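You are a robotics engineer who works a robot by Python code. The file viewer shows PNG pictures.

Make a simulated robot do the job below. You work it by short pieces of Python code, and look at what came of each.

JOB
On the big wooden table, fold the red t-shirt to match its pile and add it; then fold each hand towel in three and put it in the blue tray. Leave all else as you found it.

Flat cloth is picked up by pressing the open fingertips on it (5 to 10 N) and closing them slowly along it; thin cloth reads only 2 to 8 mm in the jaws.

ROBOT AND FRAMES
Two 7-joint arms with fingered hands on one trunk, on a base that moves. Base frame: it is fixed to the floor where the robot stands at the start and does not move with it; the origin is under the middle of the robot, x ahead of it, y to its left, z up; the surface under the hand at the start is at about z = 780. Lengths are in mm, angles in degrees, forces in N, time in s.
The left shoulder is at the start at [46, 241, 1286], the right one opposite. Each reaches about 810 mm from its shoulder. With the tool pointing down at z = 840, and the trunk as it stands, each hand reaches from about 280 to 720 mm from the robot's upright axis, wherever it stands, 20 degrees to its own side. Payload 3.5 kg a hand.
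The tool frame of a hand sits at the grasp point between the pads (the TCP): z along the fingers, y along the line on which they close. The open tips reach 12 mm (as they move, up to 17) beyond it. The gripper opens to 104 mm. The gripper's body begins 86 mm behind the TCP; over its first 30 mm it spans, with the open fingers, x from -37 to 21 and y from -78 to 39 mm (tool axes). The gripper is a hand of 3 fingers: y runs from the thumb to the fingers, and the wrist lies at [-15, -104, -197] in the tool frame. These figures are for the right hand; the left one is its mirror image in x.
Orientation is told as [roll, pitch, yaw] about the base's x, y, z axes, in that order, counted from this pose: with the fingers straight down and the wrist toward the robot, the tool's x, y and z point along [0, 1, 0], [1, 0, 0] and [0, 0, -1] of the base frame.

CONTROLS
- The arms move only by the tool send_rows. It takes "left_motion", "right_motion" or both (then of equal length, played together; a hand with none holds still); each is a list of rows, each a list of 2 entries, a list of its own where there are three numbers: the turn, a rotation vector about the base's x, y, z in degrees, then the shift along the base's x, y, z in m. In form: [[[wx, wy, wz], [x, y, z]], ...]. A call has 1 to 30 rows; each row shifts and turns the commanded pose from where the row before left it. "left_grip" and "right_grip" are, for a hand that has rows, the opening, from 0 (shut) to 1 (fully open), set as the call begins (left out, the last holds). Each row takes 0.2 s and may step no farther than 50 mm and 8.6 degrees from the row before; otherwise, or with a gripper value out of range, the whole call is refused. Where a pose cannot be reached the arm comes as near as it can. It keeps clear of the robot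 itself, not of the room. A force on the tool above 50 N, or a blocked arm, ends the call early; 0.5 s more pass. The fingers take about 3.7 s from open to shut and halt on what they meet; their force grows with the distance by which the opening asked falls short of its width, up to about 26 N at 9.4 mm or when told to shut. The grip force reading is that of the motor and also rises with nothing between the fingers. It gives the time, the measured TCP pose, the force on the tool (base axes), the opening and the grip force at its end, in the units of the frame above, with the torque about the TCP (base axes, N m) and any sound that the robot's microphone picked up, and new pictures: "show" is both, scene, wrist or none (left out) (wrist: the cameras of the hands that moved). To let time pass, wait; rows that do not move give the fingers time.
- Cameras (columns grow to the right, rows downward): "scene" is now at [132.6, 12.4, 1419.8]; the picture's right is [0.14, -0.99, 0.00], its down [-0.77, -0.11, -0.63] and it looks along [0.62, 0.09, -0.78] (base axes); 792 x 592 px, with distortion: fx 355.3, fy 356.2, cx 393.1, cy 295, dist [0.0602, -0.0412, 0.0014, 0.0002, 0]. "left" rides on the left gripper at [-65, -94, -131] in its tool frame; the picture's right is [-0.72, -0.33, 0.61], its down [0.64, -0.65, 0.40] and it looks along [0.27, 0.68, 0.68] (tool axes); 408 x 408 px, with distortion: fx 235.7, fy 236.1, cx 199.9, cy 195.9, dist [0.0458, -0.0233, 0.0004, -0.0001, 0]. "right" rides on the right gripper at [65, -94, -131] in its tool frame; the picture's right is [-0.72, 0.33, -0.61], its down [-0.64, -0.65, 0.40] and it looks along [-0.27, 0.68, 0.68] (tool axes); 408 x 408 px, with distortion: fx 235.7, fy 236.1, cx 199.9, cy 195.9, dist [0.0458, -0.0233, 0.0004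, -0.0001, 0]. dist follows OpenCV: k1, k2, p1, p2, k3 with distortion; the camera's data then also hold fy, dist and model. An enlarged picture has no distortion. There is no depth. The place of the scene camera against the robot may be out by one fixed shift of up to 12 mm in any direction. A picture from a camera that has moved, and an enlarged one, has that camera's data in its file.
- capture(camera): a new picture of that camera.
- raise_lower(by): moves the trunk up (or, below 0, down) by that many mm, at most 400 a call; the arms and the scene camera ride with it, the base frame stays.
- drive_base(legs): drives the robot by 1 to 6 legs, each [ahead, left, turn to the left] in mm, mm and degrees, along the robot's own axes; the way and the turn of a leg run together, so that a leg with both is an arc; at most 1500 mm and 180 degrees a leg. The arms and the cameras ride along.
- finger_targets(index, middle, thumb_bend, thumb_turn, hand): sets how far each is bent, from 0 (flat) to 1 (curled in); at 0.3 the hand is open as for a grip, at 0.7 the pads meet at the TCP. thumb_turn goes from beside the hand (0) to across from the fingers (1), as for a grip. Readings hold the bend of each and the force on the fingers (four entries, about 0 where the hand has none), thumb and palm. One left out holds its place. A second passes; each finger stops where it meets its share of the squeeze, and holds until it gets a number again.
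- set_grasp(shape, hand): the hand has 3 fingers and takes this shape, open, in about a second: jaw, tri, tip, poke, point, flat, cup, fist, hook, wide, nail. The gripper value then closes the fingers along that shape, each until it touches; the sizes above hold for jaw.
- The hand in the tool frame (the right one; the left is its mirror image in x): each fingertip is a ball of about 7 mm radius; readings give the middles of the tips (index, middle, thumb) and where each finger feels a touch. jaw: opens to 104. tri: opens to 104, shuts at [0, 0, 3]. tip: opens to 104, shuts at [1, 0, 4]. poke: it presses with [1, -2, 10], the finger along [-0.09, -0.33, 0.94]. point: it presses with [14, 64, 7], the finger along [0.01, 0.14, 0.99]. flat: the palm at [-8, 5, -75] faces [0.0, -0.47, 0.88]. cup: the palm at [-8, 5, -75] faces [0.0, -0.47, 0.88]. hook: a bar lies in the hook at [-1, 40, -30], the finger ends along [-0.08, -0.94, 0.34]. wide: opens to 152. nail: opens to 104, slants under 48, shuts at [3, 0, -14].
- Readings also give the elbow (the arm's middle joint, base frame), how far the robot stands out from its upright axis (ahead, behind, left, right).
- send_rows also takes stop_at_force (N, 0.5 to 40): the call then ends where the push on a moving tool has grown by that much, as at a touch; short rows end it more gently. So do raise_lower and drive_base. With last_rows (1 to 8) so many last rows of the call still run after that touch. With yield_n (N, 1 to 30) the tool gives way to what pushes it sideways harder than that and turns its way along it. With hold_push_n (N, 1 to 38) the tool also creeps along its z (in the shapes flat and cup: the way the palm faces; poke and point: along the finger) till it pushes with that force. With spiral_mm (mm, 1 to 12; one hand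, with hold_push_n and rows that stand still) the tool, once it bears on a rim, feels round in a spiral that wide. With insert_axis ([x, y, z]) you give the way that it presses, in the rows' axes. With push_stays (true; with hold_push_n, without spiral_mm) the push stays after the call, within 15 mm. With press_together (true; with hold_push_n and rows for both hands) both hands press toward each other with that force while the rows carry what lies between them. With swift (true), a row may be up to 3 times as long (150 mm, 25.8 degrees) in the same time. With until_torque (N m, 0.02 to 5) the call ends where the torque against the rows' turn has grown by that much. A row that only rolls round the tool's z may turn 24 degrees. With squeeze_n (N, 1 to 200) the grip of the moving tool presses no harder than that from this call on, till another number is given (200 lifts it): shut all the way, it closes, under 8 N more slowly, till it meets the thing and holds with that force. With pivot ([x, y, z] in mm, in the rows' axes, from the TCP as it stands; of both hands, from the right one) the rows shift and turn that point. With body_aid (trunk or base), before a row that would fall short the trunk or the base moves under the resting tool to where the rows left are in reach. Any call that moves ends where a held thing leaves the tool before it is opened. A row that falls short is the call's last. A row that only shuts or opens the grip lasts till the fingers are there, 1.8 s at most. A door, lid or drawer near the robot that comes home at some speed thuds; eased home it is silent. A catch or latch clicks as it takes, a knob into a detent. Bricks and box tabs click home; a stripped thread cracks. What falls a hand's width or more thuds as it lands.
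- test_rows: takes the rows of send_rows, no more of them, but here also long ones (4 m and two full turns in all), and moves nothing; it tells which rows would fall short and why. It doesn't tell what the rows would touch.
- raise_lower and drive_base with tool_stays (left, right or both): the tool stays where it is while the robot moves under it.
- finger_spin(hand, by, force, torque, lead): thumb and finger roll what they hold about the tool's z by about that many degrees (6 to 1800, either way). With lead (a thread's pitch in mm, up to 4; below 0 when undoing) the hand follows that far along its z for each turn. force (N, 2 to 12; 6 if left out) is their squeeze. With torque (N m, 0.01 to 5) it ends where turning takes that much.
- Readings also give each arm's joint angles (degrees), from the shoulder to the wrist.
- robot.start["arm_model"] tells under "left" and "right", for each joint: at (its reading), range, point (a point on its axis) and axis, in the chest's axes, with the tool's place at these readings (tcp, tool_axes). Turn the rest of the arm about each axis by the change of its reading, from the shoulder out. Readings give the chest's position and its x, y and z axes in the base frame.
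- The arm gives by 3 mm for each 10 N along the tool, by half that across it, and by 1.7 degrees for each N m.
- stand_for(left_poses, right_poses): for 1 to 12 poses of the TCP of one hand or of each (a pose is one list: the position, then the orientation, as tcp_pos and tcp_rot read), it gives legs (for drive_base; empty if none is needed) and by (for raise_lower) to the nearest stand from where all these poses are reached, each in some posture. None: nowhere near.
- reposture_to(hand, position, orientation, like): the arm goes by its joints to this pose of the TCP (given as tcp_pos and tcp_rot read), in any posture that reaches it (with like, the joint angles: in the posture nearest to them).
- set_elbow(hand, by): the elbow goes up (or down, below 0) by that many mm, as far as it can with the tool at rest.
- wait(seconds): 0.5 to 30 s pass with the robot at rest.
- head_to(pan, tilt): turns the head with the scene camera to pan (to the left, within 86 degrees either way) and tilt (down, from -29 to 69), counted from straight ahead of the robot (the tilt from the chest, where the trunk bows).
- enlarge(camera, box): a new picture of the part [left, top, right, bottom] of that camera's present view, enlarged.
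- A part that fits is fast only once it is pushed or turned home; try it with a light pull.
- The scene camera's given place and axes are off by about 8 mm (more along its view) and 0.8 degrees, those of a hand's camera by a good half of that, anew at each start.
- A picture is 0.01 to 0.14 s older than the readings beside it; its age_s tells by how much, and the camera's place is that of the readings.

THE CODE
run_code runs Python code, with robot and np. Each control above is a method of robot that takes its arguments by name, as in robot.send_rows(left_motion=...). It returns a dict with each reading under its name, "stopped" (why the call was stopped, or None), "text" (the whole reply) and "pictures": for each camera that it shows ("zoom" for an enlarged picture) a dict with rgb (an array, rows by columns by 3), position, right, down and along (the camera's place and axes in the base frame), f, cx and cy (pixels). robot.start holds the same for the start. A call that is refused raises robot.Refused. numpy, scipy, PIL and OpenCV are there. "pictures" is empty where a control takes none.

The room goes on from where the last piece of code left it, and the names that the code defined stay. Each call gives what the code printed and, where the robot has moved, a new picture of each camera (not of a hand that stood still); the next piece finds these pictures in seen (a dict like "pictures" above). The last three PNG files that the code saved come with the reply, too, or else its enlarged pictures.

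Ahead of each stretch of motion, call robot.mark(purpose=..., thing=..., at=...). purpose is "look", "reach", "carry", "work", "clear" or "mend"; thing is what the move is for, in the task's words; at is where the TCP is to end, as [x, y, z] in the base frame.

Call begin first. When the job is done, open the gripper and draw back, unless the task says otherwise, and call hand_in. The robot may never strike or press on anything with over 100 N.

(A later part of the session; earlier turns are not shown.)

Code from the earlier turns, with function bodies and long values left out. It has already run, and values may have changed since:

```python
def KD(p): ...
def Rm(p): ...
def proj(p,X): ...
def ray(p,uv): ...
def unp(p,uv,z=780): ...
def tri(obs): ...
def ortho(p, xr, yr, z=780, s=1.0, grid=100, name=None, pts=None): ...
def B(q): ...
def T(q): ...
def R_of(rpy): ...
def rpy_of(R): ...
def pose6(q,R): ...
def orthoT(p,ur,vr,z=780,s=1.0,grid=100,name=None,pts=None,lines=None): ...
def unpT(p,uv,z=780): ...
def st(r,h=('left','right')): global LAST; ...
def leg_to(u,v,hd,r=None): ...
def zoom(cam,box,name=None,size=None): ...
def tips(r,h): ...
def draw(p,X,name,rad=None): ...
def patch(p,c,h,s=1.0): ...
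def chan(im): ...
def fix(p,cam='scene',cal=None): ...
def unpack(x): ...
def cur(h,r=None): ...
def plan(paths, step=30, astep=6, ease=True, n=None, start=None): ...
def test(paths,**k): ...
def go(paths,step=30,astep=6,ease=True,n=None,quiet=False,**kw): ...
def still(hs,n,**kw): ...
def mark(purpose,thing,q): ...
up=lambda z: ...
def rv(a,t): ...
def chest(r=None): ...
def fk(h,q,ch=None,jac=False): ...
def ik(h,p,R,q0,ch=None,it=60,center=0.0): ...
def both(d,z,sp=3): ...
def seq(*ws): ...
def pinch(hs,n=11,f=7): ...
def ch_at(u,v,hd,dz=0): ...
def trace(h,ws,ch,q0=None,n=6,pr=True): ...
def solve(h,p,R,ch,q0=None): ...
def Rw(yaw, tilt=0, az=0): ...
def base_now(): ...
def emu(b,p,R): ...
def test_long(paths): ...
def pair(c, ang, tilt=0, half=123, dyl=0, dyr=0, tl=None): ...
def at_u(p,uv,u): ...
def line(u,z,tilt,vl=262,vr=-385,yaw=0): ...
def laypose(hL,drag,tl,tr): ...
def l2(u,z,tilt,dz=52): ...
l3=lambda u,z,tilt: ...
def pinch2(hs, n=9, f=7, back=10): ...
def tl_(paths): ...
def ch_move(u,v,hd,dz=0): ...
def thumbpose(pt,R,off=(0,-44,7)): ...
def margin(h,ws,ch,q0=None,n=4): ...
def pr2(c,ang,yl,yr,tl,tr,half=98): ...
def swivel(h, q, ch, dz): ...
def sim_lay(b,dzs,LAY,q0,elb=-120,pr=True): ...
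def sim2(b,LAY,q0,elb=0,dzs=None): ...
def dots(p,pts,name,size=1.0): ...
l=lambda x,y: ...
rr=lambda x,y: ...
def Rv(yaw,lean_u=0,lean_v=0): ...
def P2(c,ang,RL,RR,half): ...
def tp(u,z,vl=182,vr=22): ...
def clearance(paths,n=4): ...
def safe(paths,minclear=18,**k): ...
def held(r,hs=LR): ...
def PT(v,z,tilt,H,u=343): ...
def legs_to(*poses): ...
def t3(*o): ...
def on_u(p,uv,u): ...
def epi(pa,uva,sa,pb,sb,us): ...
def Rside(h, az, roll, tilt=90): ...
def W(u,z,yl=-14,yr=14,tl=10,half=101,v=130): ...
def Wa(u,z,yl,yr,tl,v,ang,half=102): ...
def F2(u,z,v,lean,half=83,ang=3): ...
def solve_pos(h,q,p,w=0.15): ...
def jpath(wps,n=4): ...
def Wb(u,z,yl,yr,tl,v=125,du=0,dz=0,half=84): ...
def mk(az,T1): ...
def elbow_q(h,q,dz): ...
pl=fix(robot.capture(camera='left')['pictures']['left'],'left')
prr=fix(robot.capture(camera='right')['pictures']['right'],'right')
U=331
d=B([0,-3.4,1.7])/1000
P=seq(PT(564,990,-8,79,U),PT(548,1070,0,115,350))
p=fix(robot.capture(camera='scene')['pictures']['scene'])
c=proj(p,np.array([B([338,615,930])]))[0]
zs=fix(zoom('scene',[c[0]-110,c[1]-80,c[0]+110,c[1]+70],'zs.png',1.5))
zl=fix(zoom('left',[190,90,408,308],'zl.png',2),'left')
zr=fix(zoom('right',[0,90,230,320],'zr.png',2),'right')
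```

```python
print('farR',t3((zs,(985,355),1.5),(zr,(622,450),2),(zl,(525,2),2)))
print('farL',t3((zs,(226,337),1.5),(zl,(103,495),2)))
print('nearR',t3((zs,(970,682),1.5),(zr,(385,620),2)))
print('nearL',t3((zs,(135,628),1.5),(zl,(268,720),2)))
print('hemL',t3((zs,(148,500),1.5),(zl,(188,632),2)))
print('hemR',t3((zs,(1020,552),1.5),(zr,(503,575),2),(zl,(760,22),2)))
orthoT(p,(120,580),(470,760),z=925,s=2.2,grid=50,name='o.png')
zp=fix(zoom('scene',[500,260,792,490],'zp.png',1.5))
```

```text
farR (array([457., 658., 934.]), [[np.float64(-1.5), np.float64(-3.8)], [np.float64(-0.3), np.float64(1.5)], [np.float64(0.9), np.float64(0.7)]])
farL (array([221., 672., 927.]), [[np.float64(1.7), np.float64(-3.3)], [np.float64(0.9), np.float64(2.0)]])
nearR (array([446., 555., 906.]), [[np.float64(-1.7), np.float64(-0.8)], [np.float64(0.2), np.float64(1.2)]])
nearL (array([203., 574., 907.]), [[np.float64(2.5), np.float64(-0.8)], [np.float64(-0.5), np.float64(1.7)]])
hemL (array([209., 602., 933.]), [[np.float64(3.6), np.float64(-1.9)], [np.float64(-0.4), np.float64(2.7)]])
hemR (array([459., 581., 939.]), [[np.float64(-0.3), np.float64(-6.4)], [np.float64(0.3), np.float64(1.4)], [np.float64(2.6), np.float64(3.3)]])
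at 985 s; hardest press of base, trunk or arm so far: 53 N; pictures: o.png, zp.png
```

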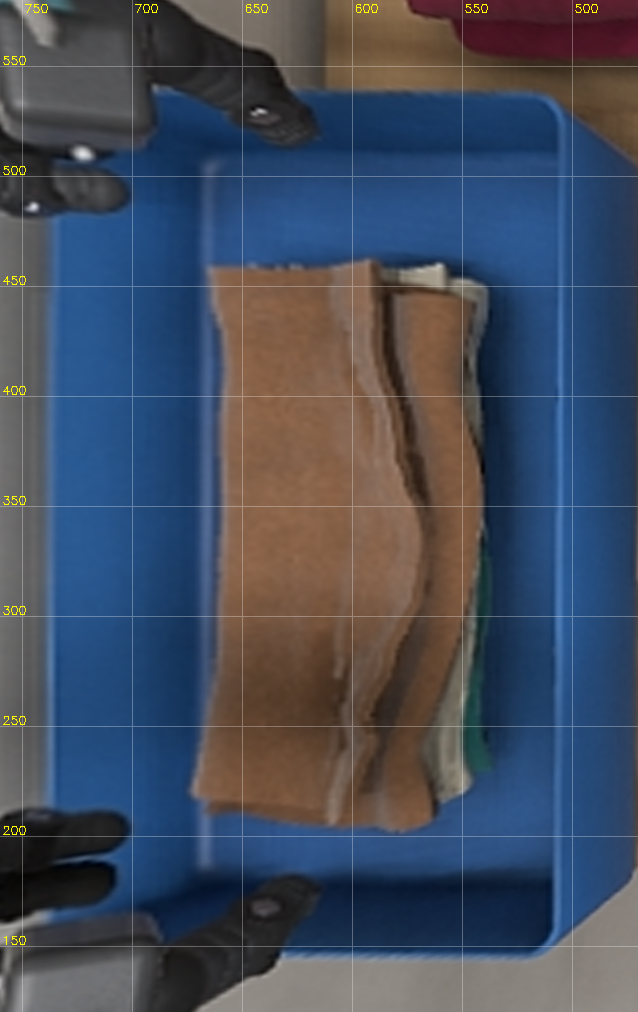

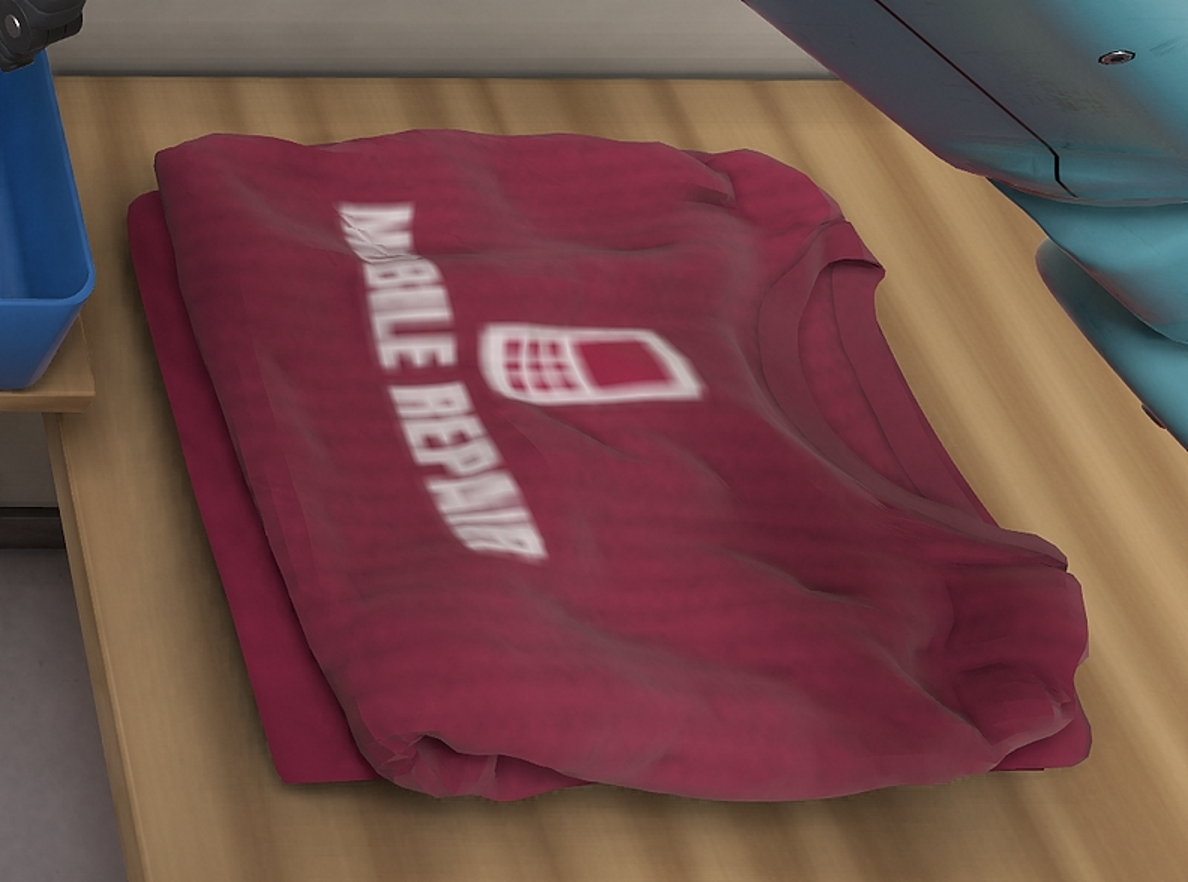

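```python
mark('clear','blue tray',(205,505,1130))
P=seq(PT(508,1130,0,150,349))
print(tl_(P),clearance(P))
r=safe(P,step=12,left_grip=1.0,right_grip=1.0)
r=st(robot.wait(seconds=1.5))
p=fix(robot.capture(camera='scene')['pictures']['scene'])
c=proj(p,np.array([B([338,615,930])]))[0]
zs=fix(zoom('scene',[c[0]-150,c[1]-100,c[0]+150,c[1]+100],'zs.png',1.3))
```

```text
every row is in reach (224, 'right', 'pile', array([ 748.,  393., 1138.]))
t 987.7 stopped None base [315.3, 184.7, 104.1] T [349. 107.] chest [308.7, 214.7, 1253.3]
  left T [ 198.8  508.6 1129.6] rpyT [ 0.3  0.  75.9] F [-0.2  0.8 -0.1] w 97.7 gf 0.1 ff [0.0, 0.0, 0.0, 0.0, 0.1, 0.1] 
     q [95.6, 50.4, -72.2, 136.0, 68.2, -89.7, 68.4] elb [-109.  366. 1261.]
  right T [ 498.4  508.1 1130.3] rpyT [  0.   -0.2 104.2] F [-0.3  0.6 -0.5] w 103.2 gf 0.1 ff [0.0, 0.0, 0.0, 0.1, 0.1, 0.0] 
     q [79.4, 46.4, -53.7, 137.4, 64.1, -101.6, 64.4] elb [ 789.  384. 1206.]
t 989.5 stopped None base [315.3, 184.7, 104.1] T [349. 107.] chest [308.6, 214.7, 1253.3]
  left T [ 199.   508.5 1129.3] rpyT [ 0.3  0.  76. ] F [-0.4  0.8 -0.1] w 97.7 gf 0.1 ff [0.0, 0.0, 0.1, 0.1, 0.0, 0.0] 
     q [95.6, 50.4, -72.2, 136.0, 68.2, -89.7, 68.5] elb [-109.  366. 1261.]
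  right T [ 498.2  508.  1130.3] rpyT [  0.   -0.2 104.2] F [-0.4  0.6 -0.6] w 103.2 gf 0.0 ff [0.0, 0.1, 0.0, 0.1, 0.0, 0.0] 
     q [79.4, 46.4, -53.7, 137.4, 64.1, -101.7, 64.4] elb [ 789.  384. 1206.]
at 991 s; hardest press of base, trunk or arm so far: 53 N; pictures: scene, right, left, zs.png
```

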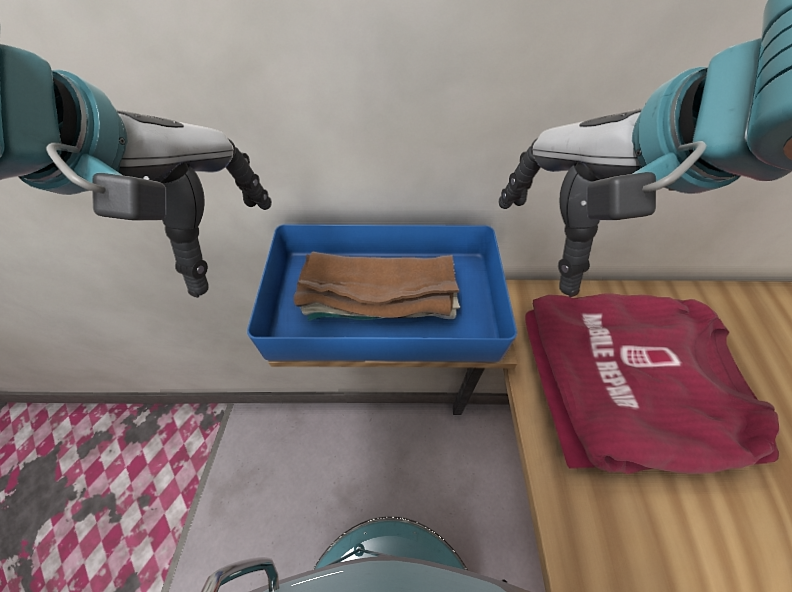

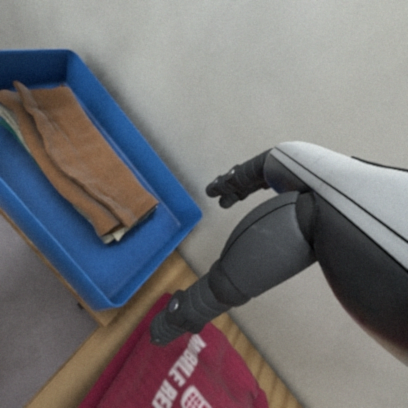

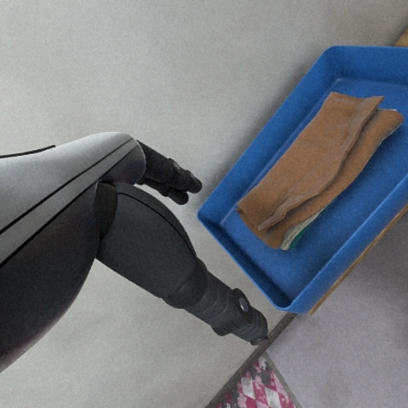

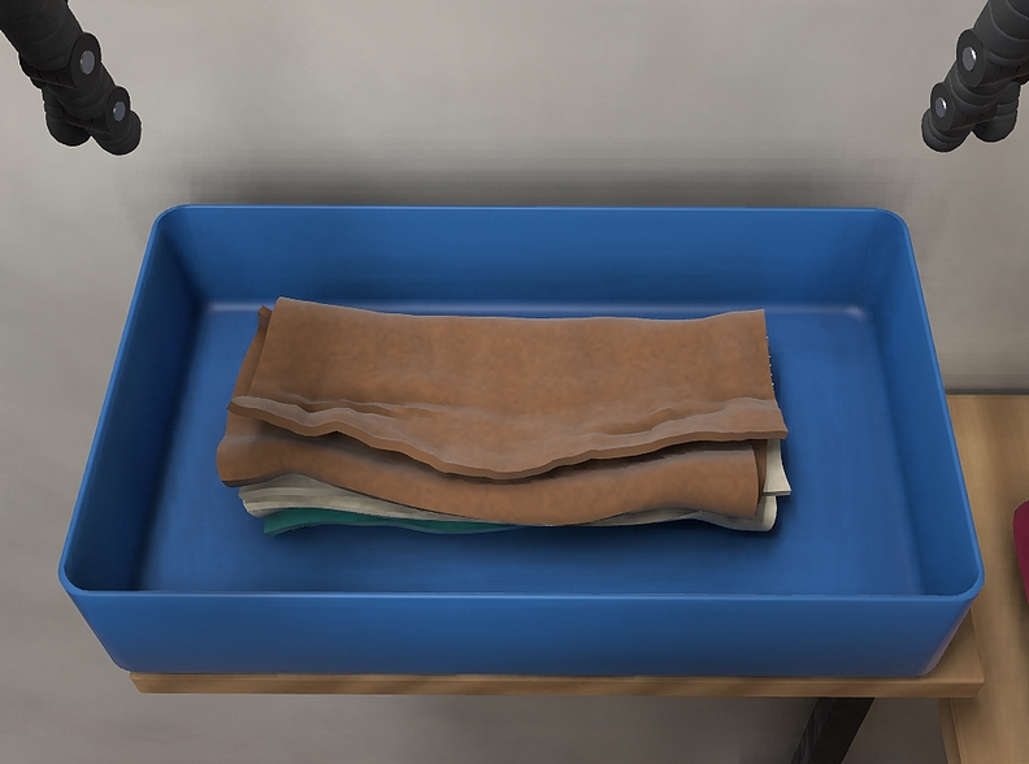

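Request:
hand_in()

```text
Handed in.
```

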